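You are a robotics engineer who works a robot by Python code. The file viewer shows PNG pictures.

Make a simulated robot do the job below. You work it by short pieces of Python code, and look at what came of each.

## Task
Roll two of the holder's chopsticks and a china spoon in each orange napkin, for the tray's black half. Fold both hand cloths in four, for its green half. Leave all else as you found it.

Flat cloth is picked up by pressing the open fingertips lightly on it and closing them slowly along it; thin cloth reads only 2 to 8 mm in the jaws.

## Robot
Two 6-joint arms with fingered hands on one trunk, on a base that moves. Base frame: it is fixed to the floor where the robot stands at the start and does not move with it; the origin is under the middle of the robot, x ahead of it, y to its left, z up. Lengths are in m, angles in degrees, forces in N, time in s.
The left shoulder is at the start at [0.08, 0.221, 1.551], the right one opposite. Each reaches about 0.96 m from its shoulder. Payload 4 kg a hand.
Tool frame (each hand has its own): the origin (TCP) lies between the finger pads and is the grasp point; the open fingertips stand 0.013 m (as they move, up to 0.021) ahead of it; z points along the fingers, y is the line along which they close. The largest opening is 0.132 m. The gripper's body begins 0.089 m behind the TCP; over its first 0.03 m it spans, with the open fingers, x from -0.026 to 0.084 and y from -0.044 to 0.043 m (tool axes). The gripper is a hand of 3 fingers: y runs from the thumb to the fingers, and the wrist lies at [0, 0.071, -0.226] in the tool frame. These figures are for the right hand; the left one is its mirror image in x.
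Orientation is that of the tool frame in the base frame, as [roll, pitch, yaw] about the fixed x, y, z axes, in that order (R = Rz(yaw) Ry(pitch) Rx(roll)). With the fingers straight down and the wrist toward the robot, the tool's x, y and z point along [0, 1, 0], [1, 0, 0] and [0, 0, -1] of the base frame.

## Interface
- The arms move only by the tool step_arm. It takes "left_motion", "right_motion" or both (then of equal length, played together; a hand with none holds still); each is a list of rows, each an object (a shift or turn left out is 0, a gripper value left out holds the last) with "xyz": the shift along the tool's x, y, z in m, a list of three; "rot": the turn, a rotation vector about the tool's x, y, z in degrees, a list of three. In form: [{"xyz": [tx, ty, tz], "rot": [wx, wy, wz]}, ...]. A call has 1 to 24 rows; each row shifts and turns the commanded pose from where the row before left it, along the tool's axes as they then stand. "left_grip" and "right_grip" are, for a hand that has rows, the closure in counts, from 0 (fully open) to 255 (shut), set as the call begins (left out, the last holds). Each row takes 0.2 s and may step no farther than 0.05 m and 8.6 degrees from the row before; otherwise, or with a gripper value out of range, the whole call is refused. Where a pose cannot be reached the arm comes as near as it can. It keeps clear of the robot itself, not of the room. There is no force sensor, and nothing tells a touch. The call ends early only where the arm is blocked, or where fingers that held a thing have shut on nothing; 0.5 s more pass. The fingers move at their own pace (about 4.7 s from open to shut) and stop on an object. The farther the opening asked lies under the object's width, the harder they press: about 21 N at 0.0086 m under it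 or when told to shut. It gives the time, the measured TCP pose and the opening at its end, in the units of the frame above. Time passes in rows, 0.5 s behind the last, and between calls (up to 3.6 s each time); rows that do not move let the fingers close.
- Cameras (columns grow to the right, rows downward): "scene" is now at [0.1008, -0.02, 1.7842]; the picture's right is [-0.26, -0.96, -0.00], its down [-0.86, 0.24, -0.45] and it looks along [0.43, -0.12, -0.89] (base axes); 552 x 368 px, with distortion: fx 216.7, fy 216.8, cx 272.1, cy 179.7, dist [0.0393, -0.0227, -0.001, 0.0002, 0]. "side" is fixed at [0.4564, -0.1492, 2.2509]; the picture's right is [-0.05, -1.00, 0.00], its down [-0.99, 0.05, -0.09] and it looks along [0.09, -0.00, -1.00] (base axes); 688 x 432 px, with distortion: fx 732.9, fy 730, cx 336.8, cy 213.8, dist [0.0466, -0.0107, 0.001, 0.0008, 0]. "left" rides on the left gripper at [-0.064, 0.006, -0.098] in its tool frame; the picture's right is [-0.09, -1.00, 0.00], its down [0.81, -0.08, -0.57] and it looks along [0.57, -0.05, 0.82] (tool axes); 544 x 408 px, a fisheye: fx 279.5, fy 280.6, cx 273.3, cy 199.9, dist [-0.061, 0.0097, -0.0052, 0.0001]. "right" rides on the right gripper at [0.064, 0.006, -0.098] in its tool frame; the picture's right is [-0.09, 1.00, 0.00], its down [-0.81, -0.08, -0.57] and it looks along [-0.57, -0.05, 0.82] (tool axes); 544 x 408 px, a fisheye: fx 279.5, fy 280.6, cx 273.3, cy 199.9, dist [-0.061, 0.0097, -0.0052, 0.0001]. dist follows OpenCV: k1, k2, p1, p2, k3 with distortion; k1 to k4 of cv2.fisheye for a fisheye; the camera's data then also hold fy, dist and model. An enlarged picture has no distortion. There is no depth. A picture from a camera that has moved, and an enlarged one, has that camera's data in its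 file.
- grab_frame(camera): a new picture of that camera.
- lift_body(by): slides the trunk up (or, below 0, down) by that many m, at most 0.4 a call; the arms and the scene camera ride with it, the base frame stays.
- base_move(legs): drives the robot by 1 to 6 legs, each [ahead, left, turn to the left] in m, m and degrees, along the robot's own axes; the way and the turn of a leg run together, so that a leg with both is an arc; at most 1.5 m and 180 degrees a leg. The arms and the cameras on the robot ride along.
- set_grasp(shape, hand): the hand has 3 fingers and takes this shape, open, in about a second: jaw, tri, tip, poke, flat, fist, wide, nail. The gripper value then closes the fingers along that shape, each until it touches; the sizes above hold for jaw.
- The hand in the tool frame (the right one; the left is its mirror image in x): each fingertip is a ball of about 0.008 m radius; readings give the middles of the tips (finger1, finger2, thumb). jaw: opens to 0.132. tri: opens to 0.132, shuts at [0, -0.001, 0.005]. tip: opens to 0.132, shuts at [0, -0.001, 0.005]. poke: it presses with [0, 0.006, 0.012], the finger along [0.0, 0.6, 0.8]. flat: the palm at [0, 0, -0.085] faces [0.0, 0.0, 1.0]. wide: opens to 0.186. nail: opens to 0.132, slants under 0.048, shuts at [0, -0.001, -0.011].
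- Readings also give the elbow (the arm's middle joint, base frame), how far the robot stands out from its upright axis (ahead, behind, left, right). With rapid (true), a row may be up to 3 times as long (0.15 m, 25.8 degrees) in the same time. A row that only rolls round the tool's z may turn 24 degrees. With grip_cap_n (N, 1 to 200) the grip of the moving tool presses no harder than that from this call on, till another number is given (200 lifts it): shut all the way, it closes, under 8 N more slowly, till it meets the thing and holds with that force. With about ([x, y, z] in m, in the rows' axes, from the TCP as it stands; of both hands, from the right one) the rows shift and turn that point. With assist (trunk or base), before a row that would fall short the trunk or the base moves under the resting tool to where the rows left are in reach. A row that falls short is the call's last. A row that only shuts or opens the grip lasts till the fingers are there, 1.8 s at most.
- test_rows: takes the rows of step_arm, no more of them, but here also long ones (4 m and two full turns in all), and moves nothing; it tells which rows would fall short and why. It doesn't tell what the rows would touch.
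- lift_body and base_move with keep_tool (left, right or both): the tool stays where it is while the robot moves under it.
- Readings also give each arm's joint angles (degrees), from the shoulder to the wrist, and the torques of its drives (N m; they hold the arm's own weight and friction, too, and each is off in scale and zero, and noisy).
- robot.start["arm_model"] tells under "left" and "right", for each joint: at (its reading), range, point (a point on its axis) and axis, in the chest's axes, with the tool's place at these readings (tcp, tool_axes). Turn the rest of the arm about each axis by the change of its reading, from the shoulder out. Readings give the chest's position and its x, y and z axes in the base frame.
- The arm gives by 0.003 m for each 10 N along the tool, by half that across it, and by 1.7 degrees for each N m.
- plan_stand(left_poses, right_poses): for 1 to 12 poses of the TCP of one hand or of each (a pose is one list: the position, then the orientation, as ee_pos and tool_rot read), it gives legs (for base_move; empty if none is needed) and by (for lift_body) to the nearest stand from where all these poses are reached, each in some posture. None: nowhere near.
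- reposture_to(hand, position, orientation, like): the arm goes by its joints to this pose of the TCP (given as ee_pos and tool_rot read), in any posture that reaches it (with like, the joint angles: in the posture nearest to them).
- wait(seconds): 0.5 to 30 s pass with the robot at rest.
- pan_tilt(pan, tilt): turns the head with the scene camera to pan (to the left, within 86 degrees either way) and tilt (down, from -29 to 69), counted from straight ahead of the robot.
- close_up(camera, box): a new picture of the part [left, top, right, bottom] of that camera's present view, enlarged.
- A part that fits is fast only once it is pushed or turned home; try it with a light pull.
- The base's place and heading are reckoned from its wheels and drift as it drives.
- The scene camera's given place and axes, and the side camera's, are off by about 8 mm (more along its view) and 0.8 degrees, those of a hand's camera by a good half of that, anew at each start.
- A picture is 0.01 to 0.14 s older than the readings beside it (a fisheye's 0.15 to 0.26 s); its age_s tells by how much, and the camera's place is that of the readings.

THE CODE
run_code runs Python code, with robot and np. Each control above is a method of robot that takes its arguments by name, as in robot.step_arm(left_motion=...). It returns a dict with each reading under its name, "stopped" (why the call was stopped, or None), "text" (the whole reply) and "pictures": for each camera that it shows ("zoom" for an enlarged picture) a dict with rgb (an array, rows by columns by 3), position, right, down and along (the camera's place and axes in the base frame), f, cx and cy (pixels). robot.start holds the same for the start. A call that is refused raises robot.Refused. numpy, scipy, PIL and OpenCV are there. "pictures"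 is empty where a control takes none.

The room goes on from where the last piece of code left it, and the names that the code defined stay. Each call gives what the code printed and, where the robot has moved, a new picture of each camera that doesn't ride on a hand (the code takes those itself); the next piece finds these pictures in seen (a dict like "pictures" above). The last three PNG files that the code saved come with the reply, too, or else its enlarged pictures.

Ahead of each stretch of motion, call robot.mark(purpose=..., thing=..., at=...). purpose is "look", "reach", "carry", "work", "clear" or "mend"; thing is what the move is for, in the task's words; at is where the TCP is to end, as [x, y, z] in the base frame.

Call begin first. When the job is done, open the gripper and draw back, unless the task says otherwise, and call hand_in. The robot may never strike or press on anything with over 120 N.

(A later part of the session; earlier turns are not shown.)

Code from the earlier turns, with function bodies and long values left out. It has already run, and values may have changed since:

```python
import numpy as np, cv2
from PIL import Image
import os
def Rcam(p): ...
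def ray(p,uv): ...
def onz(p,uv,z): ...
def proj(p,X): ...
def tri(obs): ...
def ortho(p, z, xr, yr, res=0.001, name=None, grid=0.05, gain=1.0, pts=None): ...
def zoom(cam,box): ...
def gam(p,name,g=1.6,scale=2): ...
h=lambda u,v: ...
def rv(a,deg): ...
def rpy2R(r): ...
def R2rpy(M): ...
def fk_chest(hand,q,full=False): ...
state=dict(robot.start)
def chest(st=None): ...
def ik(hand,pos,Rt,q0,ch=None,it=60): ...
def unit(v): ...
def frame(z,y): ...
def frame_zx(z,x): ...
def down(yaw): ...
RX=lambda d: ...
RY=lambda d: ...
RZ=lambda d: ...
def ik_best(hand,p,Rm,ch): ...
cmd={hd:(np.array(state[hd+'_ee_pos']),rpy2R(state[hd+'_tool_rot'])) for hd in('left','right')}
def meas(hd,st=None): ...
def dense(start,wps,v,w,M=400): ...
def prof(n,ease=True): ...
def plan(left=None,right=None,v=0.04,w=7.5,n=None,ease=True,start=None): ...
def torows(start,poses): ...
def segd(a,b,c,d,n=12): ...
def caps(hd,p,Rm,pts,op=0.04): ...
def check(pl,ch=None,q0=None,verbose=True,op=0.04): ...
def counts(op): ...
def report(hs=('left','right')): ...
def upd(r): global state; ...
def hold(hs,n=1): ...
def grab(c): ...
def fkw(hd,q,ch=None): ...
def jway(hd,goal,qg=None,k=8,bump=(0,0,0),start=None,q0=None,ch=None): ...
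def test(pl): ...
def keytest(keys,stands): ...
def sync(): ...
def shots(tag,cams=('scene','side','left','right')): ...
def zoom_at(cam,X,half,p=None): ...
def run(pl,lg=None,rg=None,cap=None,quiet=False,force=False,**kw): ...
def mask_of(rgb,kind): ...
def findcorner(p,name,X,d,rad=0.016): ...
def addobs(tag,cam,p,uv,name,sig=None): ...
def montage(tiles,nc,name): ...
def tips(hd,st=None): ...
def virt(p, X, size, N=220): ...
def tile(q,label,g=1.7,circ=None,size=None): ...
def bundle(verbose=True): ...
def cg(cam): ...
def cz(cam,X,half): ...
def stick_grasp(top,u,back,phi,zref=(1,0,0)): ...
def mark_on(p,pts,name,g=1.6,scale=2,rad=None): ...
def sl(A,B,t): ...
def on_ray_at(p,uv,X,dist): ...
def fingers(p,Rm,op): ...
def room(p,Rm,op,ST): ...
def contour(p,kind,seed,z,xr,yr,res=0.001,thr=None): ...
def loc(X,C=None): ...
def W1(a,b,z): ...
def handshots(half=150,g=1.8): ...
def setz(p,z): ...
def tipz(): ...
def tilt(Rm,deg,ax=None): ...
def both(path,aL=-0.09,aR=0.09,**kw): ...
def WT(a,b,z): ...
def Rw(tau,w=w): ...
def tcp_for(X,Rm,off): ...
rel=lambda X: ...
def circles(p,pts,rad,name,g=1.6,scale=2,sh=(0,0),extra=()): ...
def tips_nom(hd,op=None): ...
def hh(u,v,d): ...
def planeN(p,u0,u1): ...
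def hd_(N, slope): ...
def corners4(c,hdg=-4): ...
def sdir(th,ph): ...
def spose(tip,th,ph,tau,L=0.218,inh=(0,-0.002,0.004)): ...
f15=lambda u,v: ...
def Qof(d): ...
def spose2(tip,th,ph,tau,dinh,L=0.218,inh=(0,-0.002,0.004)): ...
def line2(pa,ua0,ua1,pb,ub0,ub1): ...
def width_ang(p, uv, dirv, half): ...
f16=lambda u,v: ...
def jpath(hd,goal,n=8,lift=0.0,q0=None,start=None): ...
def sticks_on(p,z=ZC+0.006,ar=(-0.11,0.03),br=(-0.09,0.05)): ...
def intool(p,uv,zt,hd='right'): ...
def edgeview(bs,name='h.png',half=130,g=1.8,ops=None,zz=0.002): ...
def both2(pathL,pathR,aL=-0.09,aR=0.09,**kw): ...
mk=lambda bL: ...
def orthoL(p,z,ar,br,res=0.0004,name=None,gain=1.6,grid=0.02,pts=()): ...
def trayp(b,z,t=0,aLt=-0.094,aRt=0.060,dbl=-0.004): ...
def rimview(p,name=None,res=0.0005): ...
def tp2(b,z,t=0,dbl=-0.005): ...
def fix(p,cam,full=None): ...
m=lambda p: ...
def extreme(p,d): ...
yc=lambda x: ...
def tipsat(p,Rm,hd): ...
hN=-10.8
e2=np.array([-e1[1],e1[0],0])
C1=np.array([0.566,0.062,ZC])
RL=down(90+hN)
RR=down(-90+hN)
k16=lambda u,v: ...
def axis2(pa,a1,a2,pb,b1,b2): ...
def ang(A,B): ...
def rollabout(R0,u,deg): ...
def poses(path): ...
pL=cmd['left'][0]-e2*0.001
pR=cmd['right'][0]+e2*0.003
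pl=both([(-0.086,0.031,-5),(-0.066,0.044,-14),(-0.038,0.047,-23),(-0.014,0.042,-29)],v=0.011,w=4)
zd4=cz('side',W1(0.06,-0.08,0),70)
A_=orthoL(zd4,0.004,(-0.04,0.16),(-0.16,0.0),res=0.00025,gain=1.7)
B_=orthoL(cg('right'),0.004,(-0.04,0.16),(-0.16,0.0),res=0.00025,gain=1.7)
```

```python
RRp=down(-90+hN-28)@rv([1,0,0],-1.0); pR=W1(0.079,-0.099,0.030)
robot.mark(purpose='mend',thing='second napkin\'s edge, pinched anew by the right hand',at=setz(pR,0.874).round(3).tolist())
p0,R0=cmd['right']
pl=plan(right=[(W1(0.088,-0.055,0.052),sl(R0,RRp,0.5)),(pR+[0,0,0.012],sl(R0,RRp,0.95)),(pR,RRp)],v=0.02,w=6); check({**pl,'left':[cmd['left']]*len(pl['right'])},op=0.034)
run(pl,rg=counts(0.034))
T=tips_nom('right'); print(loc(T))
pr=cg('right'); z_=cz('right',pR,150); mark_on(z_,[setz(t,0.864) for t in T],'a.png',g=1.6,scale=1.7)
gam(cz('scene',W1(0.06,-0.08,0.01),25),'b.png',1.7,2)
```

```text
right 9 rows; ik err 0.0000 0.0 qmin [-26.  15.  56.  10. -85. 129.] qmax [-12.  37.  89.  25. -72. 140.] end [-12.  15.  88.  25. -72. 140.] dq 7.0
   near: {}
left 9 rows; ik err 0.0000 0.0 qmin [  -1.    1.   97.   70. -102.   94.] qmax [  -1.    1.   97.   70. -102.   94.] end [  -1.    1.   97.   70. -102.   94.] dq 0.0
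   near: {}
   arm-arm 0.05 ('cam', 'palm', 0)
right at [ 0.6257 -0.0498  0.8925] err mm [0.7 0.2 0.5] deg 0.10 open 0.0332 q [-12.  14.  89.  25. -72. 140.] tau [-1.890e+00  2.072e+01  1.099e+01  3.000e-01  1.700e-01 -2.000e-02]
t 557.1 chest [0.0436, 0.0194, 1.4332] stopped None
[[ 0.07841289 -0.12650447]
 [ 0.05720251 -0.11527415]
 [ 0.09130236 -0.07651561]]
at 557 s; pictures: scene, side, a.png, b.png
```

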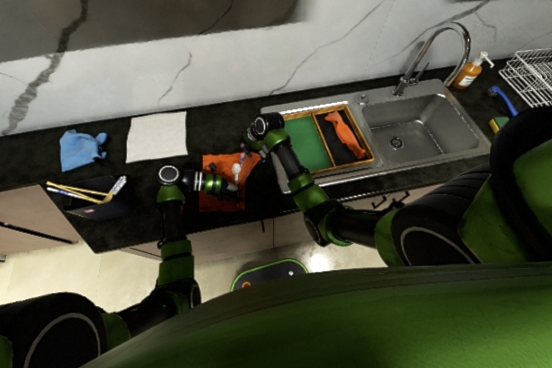

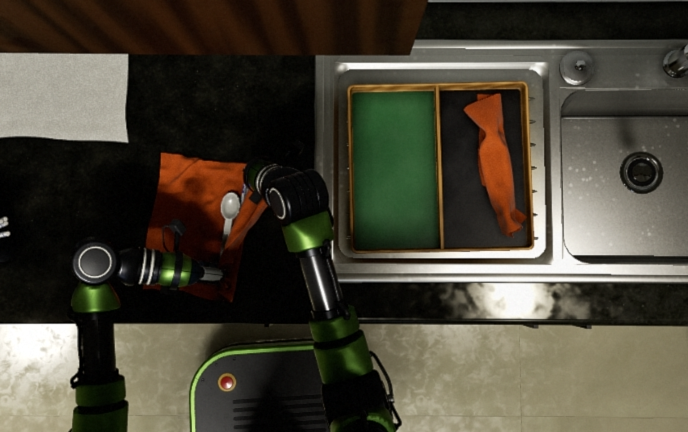

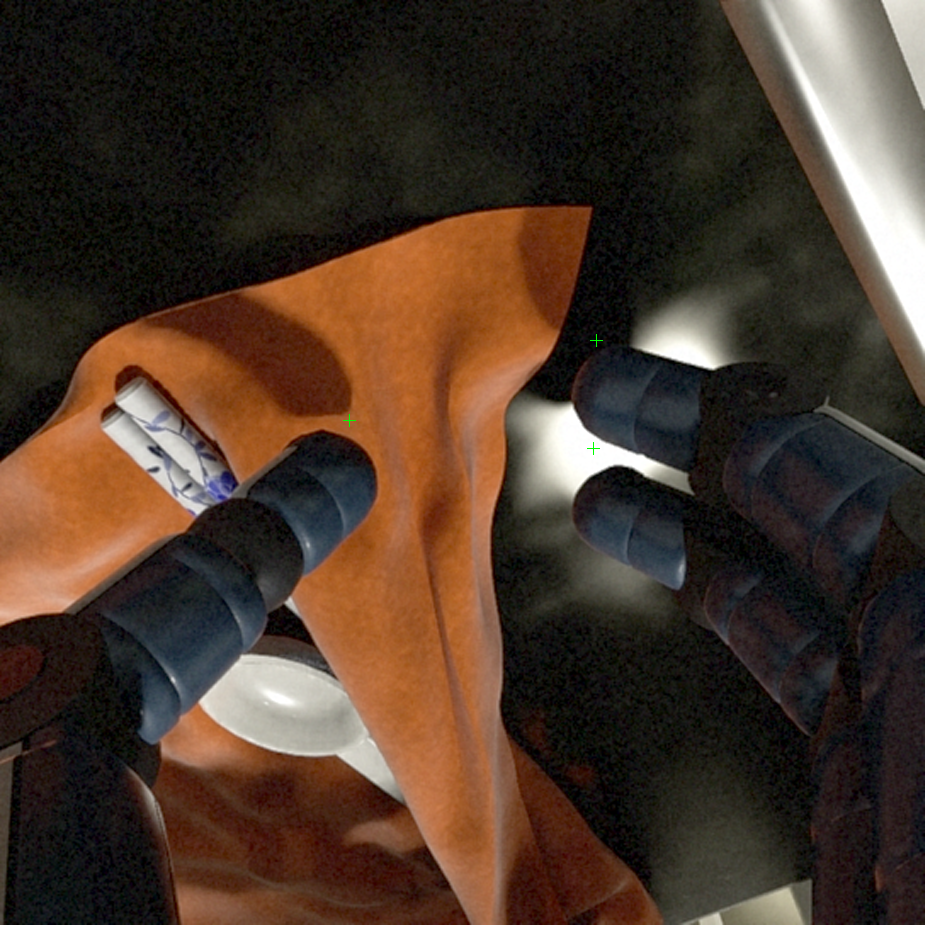

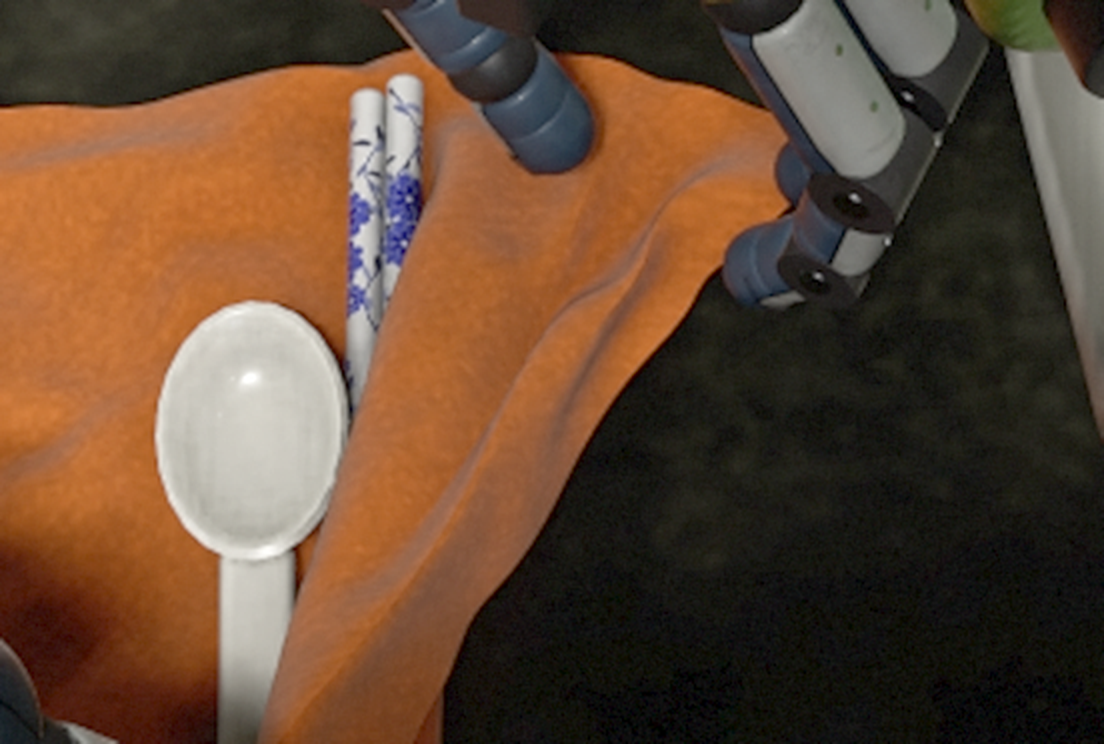

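```python
sync(); yR=RRp[:,1]*[1,1,0]; pR=cmd['right'][0]-yR*0.004+RRp[:,0]*0.002
run(plan(right=[(setz(pR,0.880),RRp),(setz(pR,0.8735),RRp)],v=0.008)); print(tipz()[1])
pl=plan(right=[(setz(pR-yR*0.004,0.8738),RRp)],n=4,ease=False); pl['right']+=[pl['right'][-1]]*3
run(pl,rg=255,cap=14); print(state['right_fingertips'])
z_=cz('right',pR,120); mark_on(z_,[],'a.png',g=1.7,scale=1.7)
gam(cz('scene',W1(0.07,-0.08,0.01),20),'b.png',1.7,2); print(loc(cmd['right'][0]))
```

```text
right at [ 0.63   -0.0472  0.8748] err mm [0.2 0.7 1.3] deg 0.30 open 0.0335 q [-12.  15.  85.  25. -69. 138.] tau [-0.88 18.24  9.59  0.1  -0.16 -0.04]
t 558.3 chest [0.0428, 0.0194, 1.4333] stopped None
[0.8614, 0.8616, 0.8617]
right at [ 0.6329 -0.0445  0.8756] err mm [0.6 0.3 1.8] deg 0.25 open 0.0 q [-12.  15.  85.  25. -69. 139.] tau [-1.18 17.34  8.96 -0.03 -0.29  0.06]
t 560.4 chest [0.0431, 0.0195, 1.4332] stopped None
[[0.0126, 0.0033, 0.0063], [-0.0116, 0.0037, 0.0063], [-0.0002, -0.0073, 0.0051]]
[ 0.08511288 -0.09250949]
at 561 s; pictures: scene, side, a.png, b.png
```

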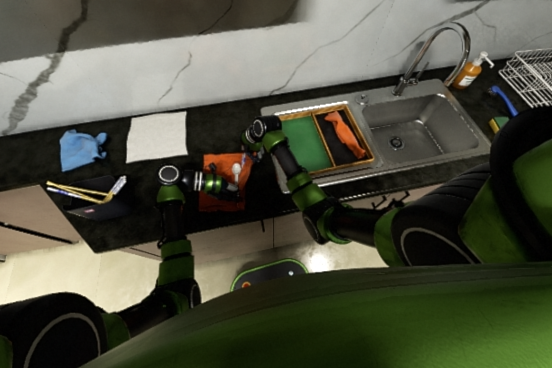

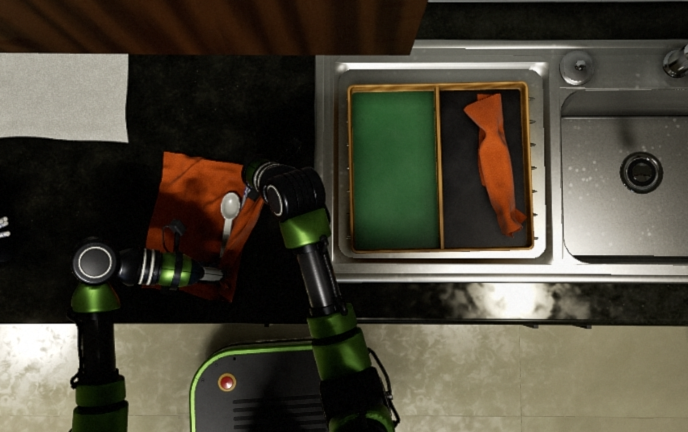

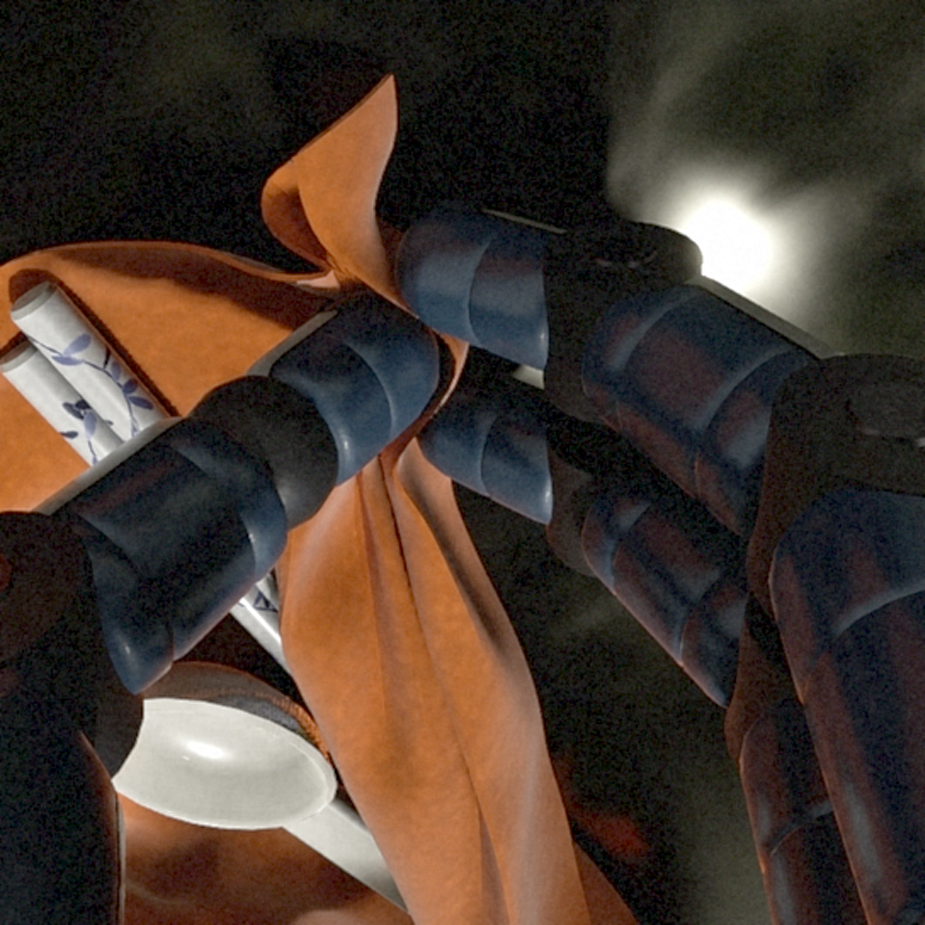

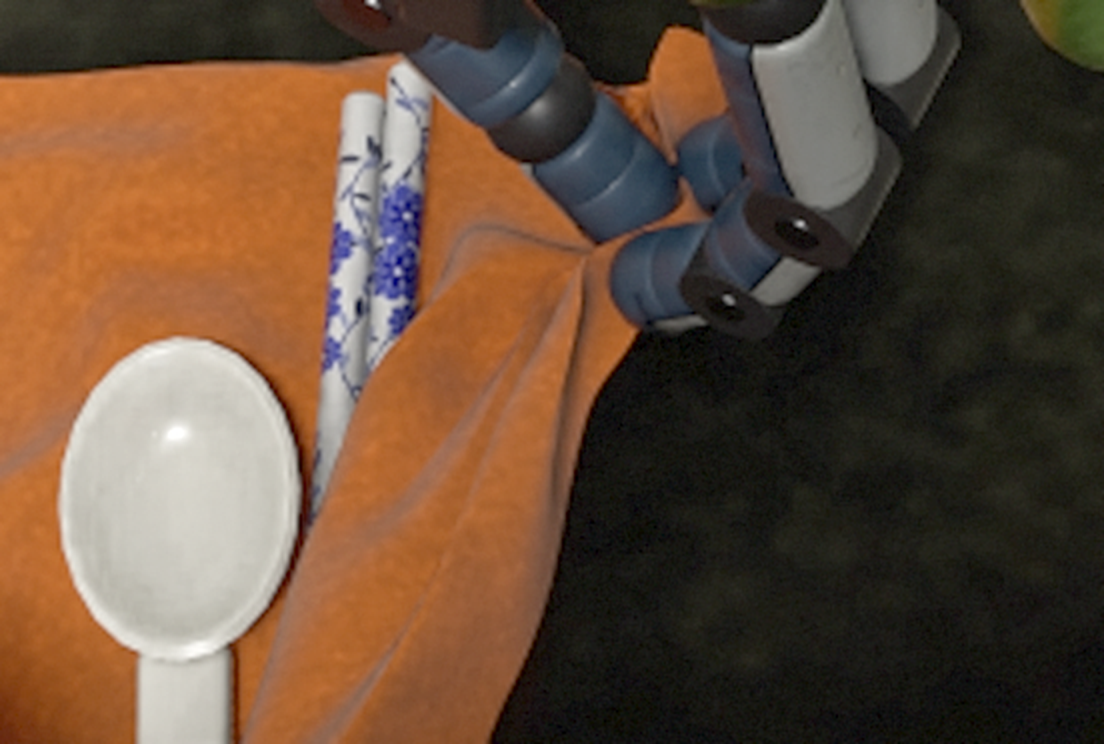

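```python
robot.mark(purpose='work',thing='roll the second napkin over its chopsticks and spoon',at=W1(0.099,0.015,0.03).round(3).tolist())
wr=[(W1(a,b,z),tilt(sl(RRp,RR,s),t)) for a,b,z,t,s in((0.086,-0.086,0.029,-4,0.15),(0.092,-0.066,0.042,-13,0.5),(0.097,-0.038,0.046,-23,0.85),(0.099,-0.014,0.042,-29,1.0))]
PL=plan(right=wr,v=0.011,w=5); check({**PL,'left':[cmd['left']]*len(PL['right'])},op=0.0)
run({'right':PL['right'][:4]}); z_=cz('right',cmd['right'][0],150); mark_on(z_,[],'a.png',g=1.7,scale=1.7)
gam(cz('scene',W1(0.04,-0.06,0.01),30),'b.png',1.7,2)
```

```text
right 12 rows; ik err 0.0000 0.0 qmin [-27.  16.  49.   9. -85. 127.] qmax [-13.  41.  84.  25. -70. 138.] end [-27.  41.  49.   9. -83. 127.] dq 5.0
   near: {}
left 12 rows; ik err 0.0000 0.0 qmin [  -2.    1.   96.   70. -101.   94.] qmax [  -2.    1.   96.   70. -101.   94.] end [  -2.    1.   96.   70. -101.   94.] dq 0.0
   near: {}
   arm-arm 0.057 ('cam', 'palm', 11)
right at [ 0.6385 -0.0297  0.8984] err mm [-0.2  0.6 -0.7] deg 0.28 open 0.0 q [-16.  21.  82.  20. -78. 136.] tau [-1.04 24.03 10.56  0.39 -0.12 -0.06]
t 561.9 chest [0.0441, 0.02, 1.4332] stopped None
at 562 s; pictures: scene, side, a.png, b.png
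```

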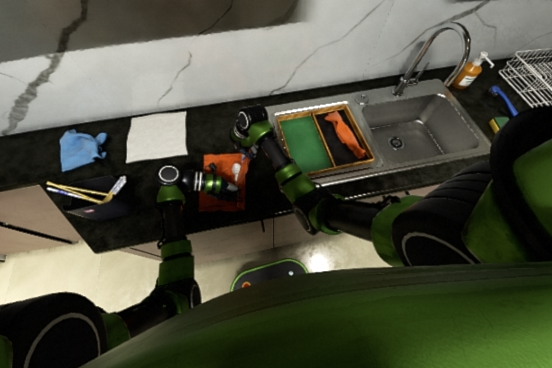

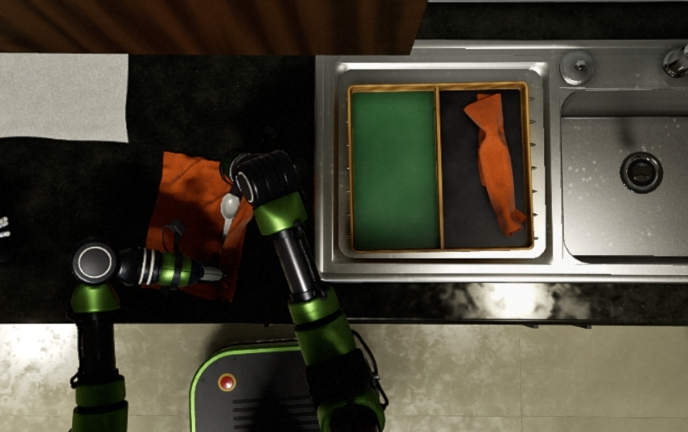

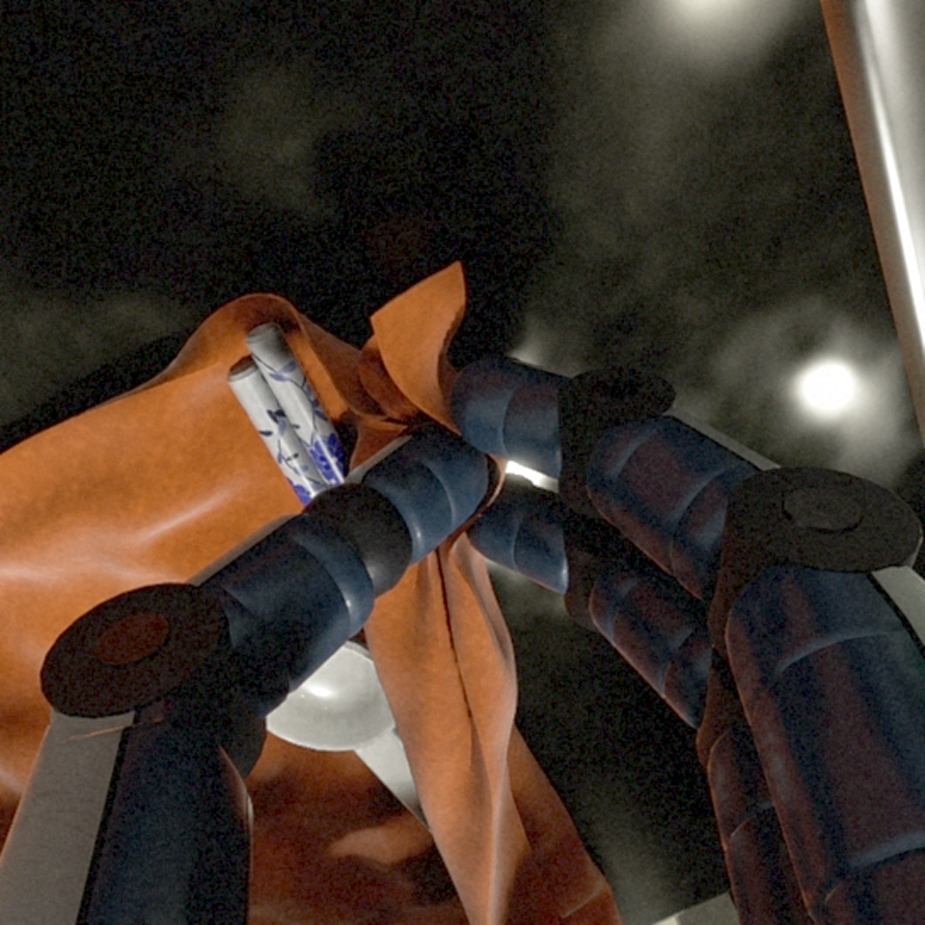

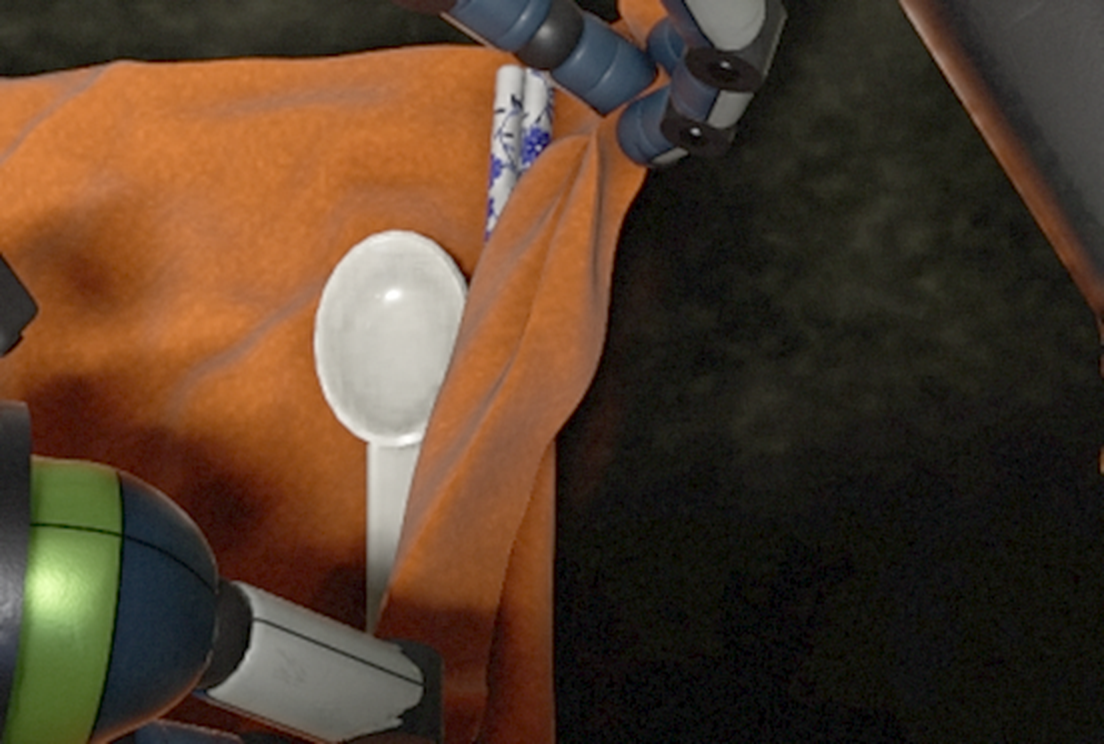

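```python
run({'right':PL['right'][4:]}); handshots(190,2.0)
mark_on(cz('side',C1,130),[],'b.png',g=1.9); gam(cz('scene',C1,55),'c.png',1.9)
```

```text
right at [0.6611 0.0303 0.9042] err mm [0.5 0.6 0.2] deg 0.30 open 0.0 q [-27.  40.  51.   9. -84. 127.] tau [-1.79 31.46 10.28 -0.07 -0.3   0.07]
t 564.1 chest [0.0442, 0.0202, 1.4332] stopped None
at 564 s; pictures: scene, side, h.png, b.png, c.png
```

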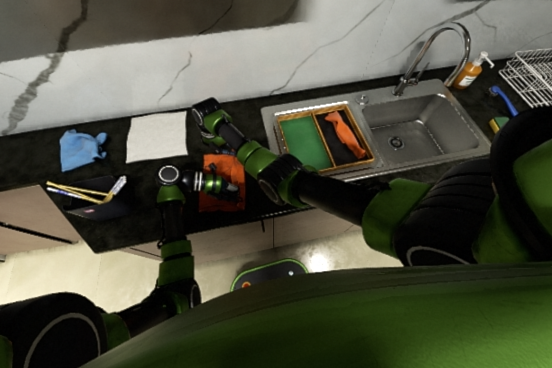

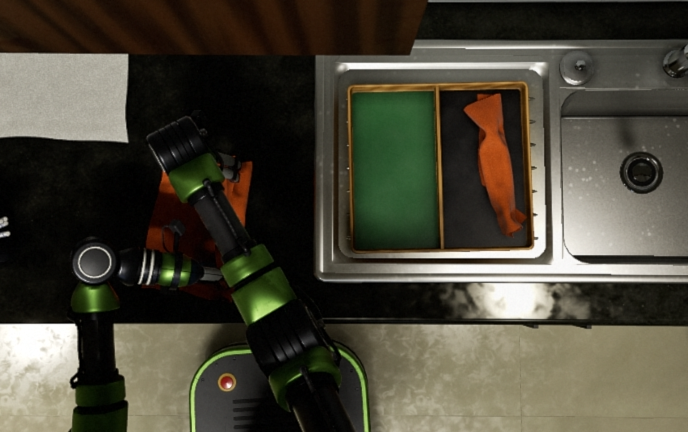

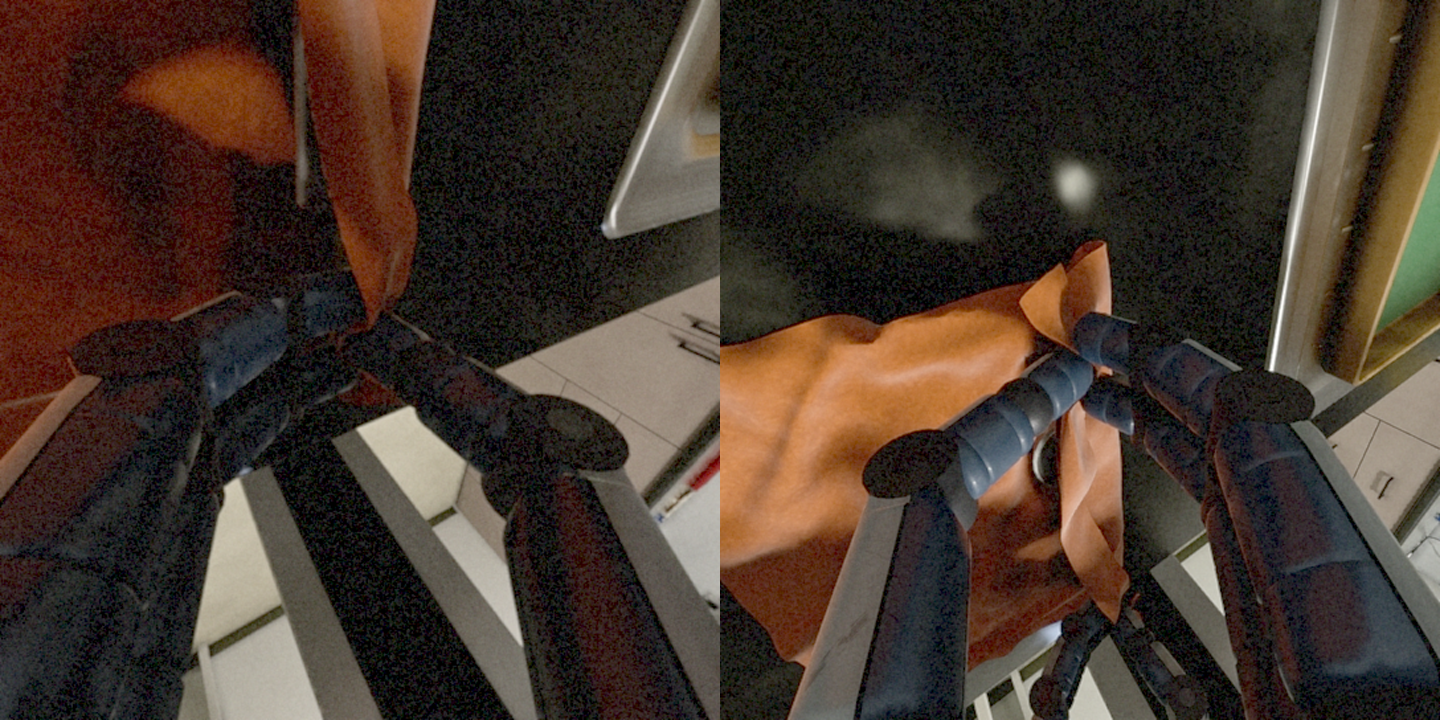

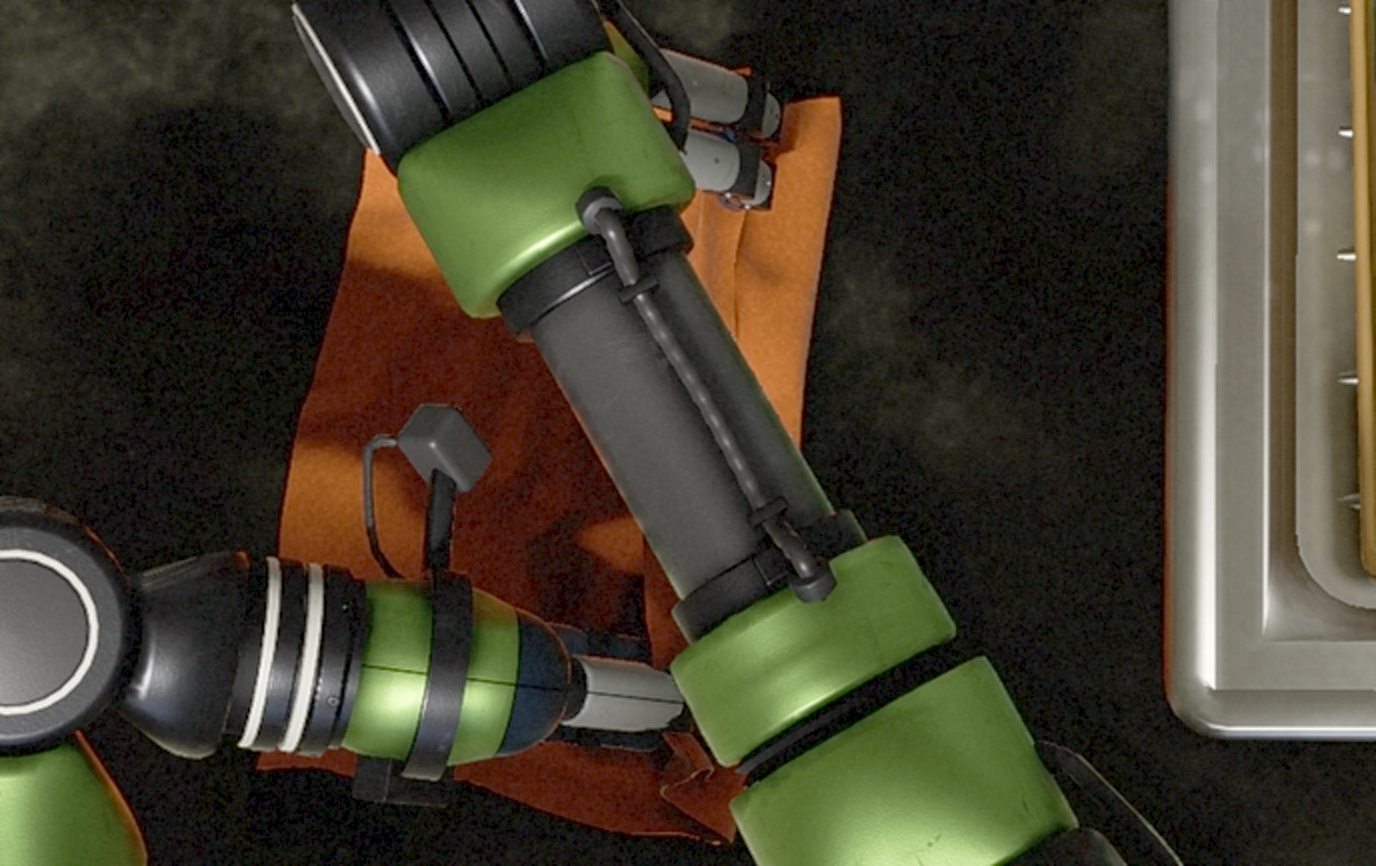

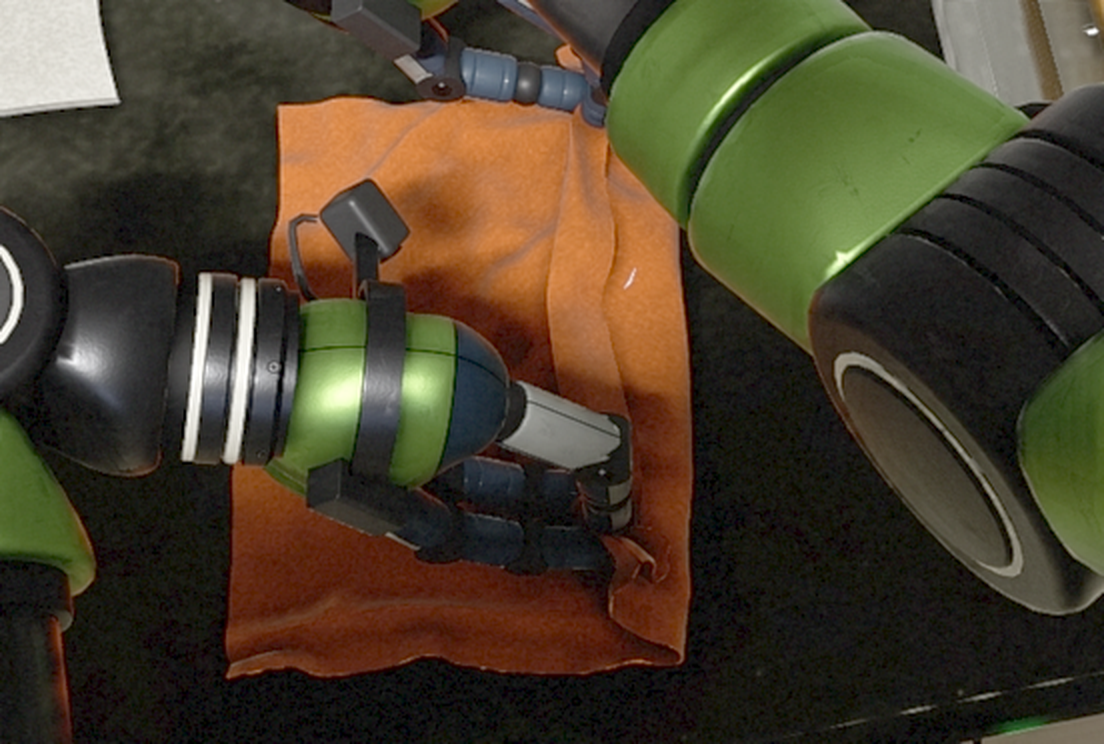

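```python
pl=both([(0.004,0.039,-31),(0.019,0.028,-32)],aR=0.097,v=0.008,w=4); check(pl,op=0.0)
run(pl); handshots(190,2.0)
mark_on(cz('side',C1,130),[W1(0,b,0.01) for b in(-0.04,0,0.04)],'b.png',g=1.9); gam(cz('scene',C1,55),'c.png',1.9)
```

```text
left 7 rows; ik err 0.0000 0.0 qmin [  -1.    1.   91.   70. -106.   89.] qmax [   4.    2.   96.   72. -102.   94.] end [   4.    2.   91.   72. -106.   89.] dq 1.0
   near: {'c2': (0.057, 'wrist', 6)}
right 7 rows; ik err 0.0000 0.0 qmin [-30.  41.  27.   6. -83. 127.] qmax [-27.  51.  48.   9. -73. 129.] end [-30.  51.  27.   6. -73. 129.] dq 5.0
   near: {}
   arm-arm 0.055 ('cam', 'palm', 4)
left at [0.4817 0.0979 0.8898] err mm [ 0.5  0.4 -0.2] deg 0.20 open 0.0 q [   5.    2.   92.   72. -106.   89.] tau [-1.1   8.22  8.74  0.93  0.07  0.06]
right at [0.6655 0.0627 0.8905] err mm [0.7 0.2 0.5] deg 0.41 open 0.0 q [-30.  49.  32.   6. -75. 130.] tau [-1.330e+00  3.217e+01  1.082e+01 -1.200e-01 -5.300e-01  1.000e-02]
t 566.7 chest [0.0443, 0.0205, 1.4332] stopped None
at 567 s; pictures: scene, side, h.png, b.png, c.png
```

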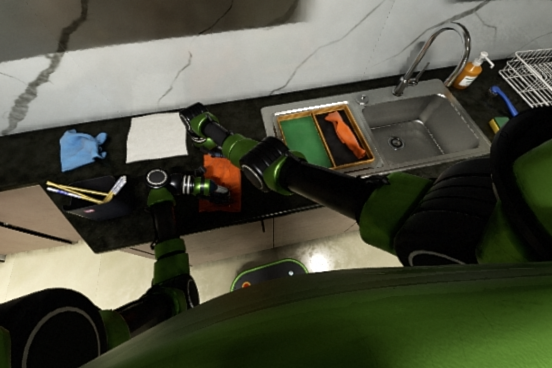

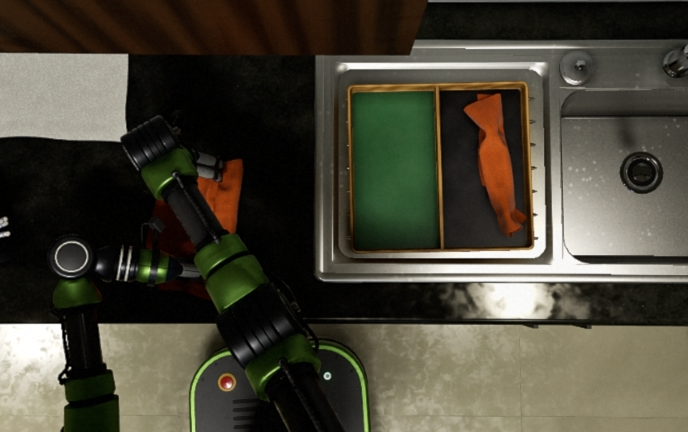

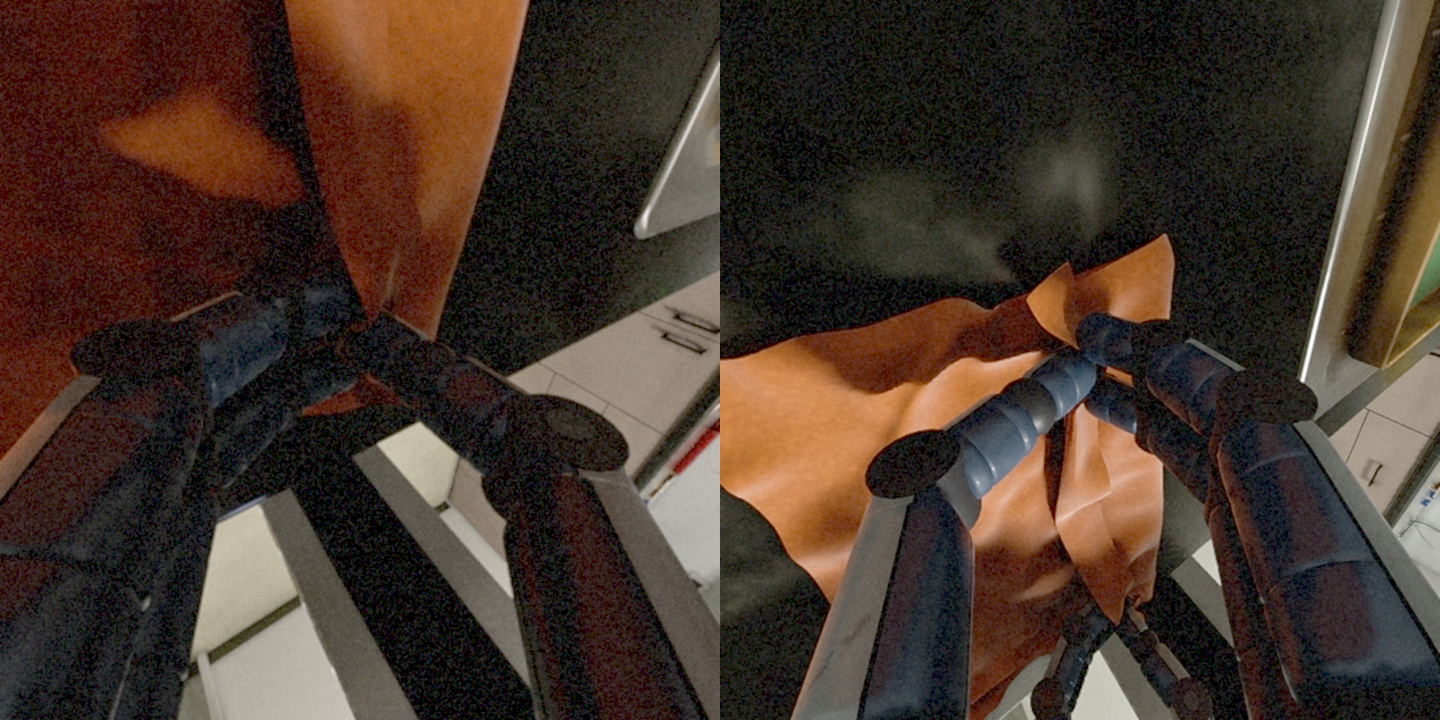

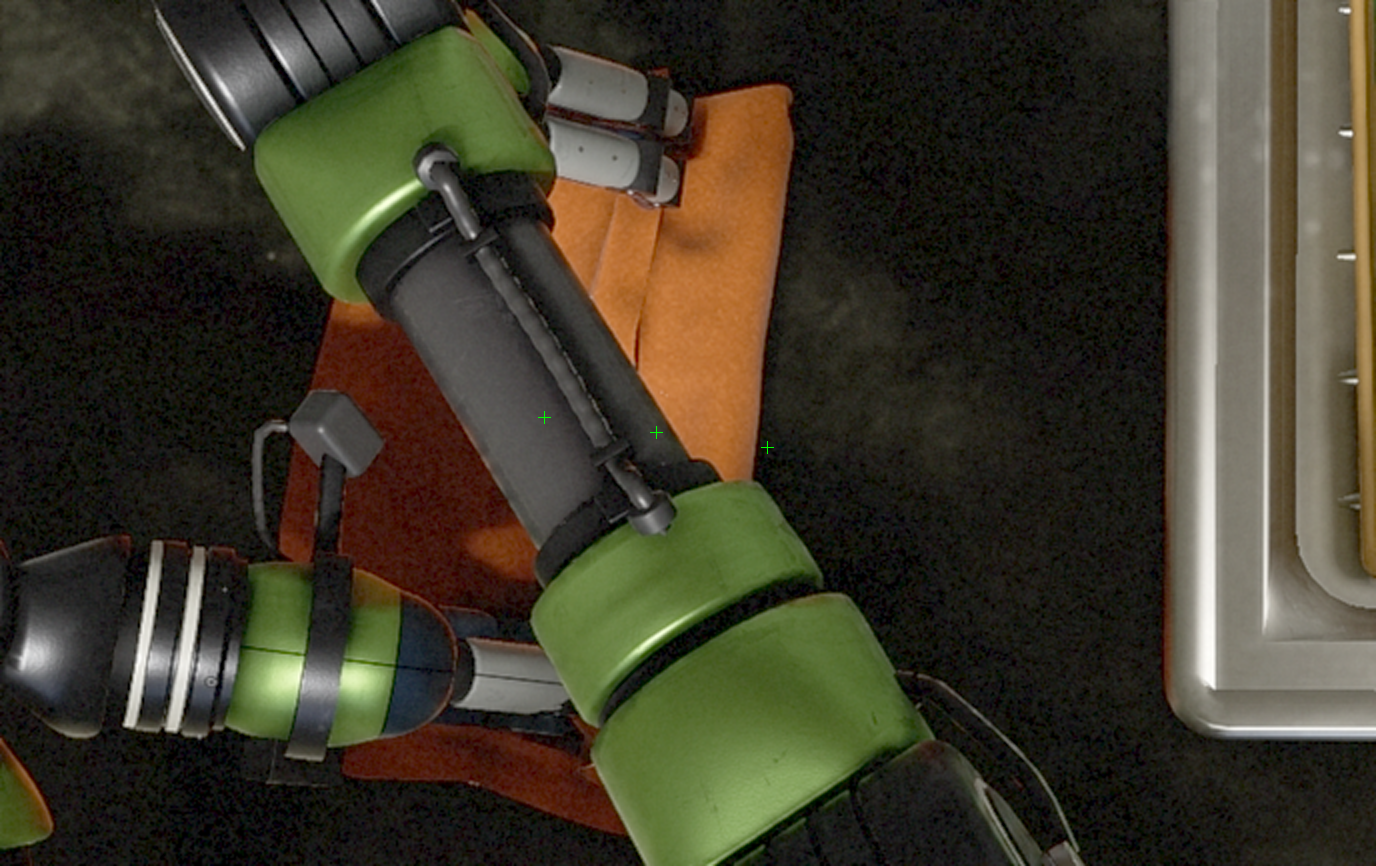

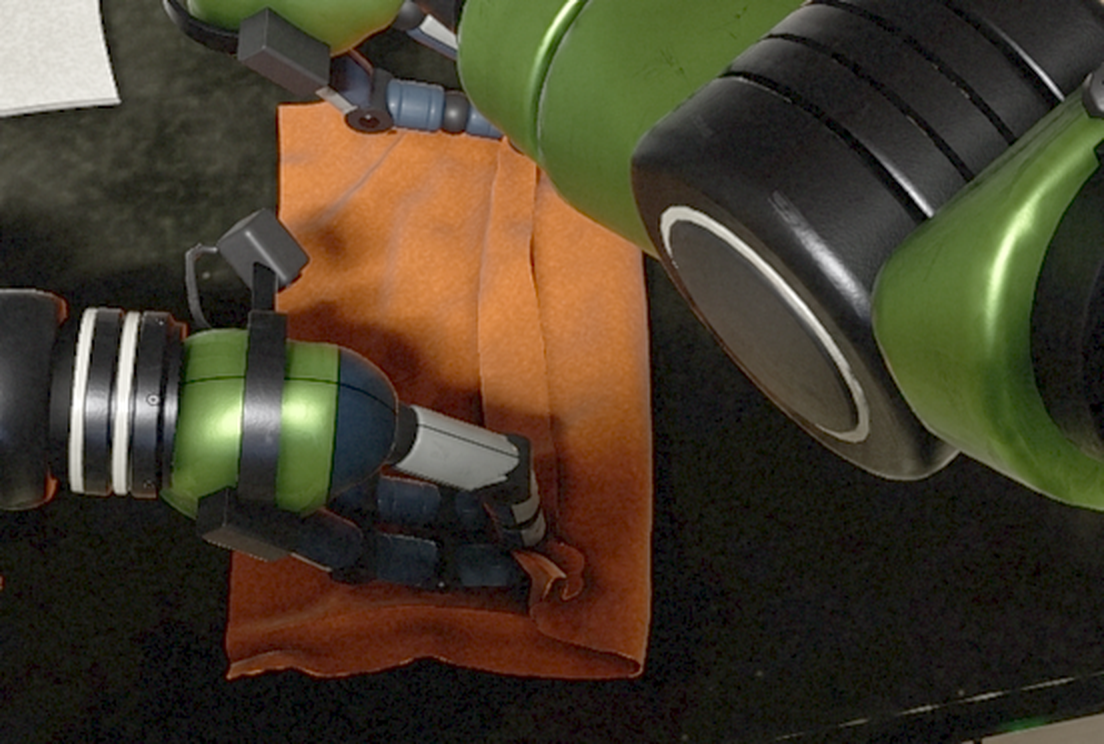

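```python
run(hold(['left','right']),lg=counts(0.025),rg=counts(0.025),quiet=True)
handshots(170,2.0); os.replace('h.png','a.png')
sync()
bLl,bLr=0.131-0.025,0.123-0.025
robot.mark(purpose='reach',thing='left edge of the second napkin',at=W1(0.09,bLr,0.012).round(3).tolist())
mk=lambda bL:[(0.029,0.048,-27),(0.07,0.054,-11),(bL-0.004,0.036,-1),(bL,0.0195,0)]
pl=both2(mk(bLl),mk(bLr),aL=-0.085,aR=0.085,v=0.02,w=6); check(pl,op=0.03)
run(pl)
edgeview(None,ops=0.025,g=2.0); gam(cz('scene',C1,55),'c.png',1.9)
```

```text
left 9 rows; ik err 0.0000 0.0 qmin [   1.    3.   93.   41. -111.   90.] qmax [   4.    3.  104.   71. -106.   96.] end [   1.    3.  101.   41. -109.   90.] dq 5.0
   near: {}
right 9 rows; ik err 0.0000 0.0 qmin [-30.  37.  36.   8. -81. 119.] qmax [-27.  47.  55.  34. -65. 130.] end [-27.  38.  50.  34. -65. 119.] dq 9.0
   near: {}
   arm-arm 0.036 ('cam', 'palm', 2)
left at [0.5024 0.1825 0.8817] err mm [0.  0.5 0.2] deg 0.41 open 0.0251 q [   2.    2.  102.   42. -109.   90.] tau [-1.13  7.86  9.04  0.58  0.24 -0.03]
right at [0.6672 0.1424 0.881 ] err mm [-0.7  0.1 -0.5] deg 0.22 open 0.0276 q [-27.  37.  51.  34. -65. 120.] tau [-1.800e+00  2.912e+01  1.119e+01  5.800e-01 -2.000e-02  0.000e+00]
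t 570.0 chest [0.0442, 0.0204, 1.4332] stopped None
at 570 s; pictures: scene, side, a.png, h.png, c.png
```

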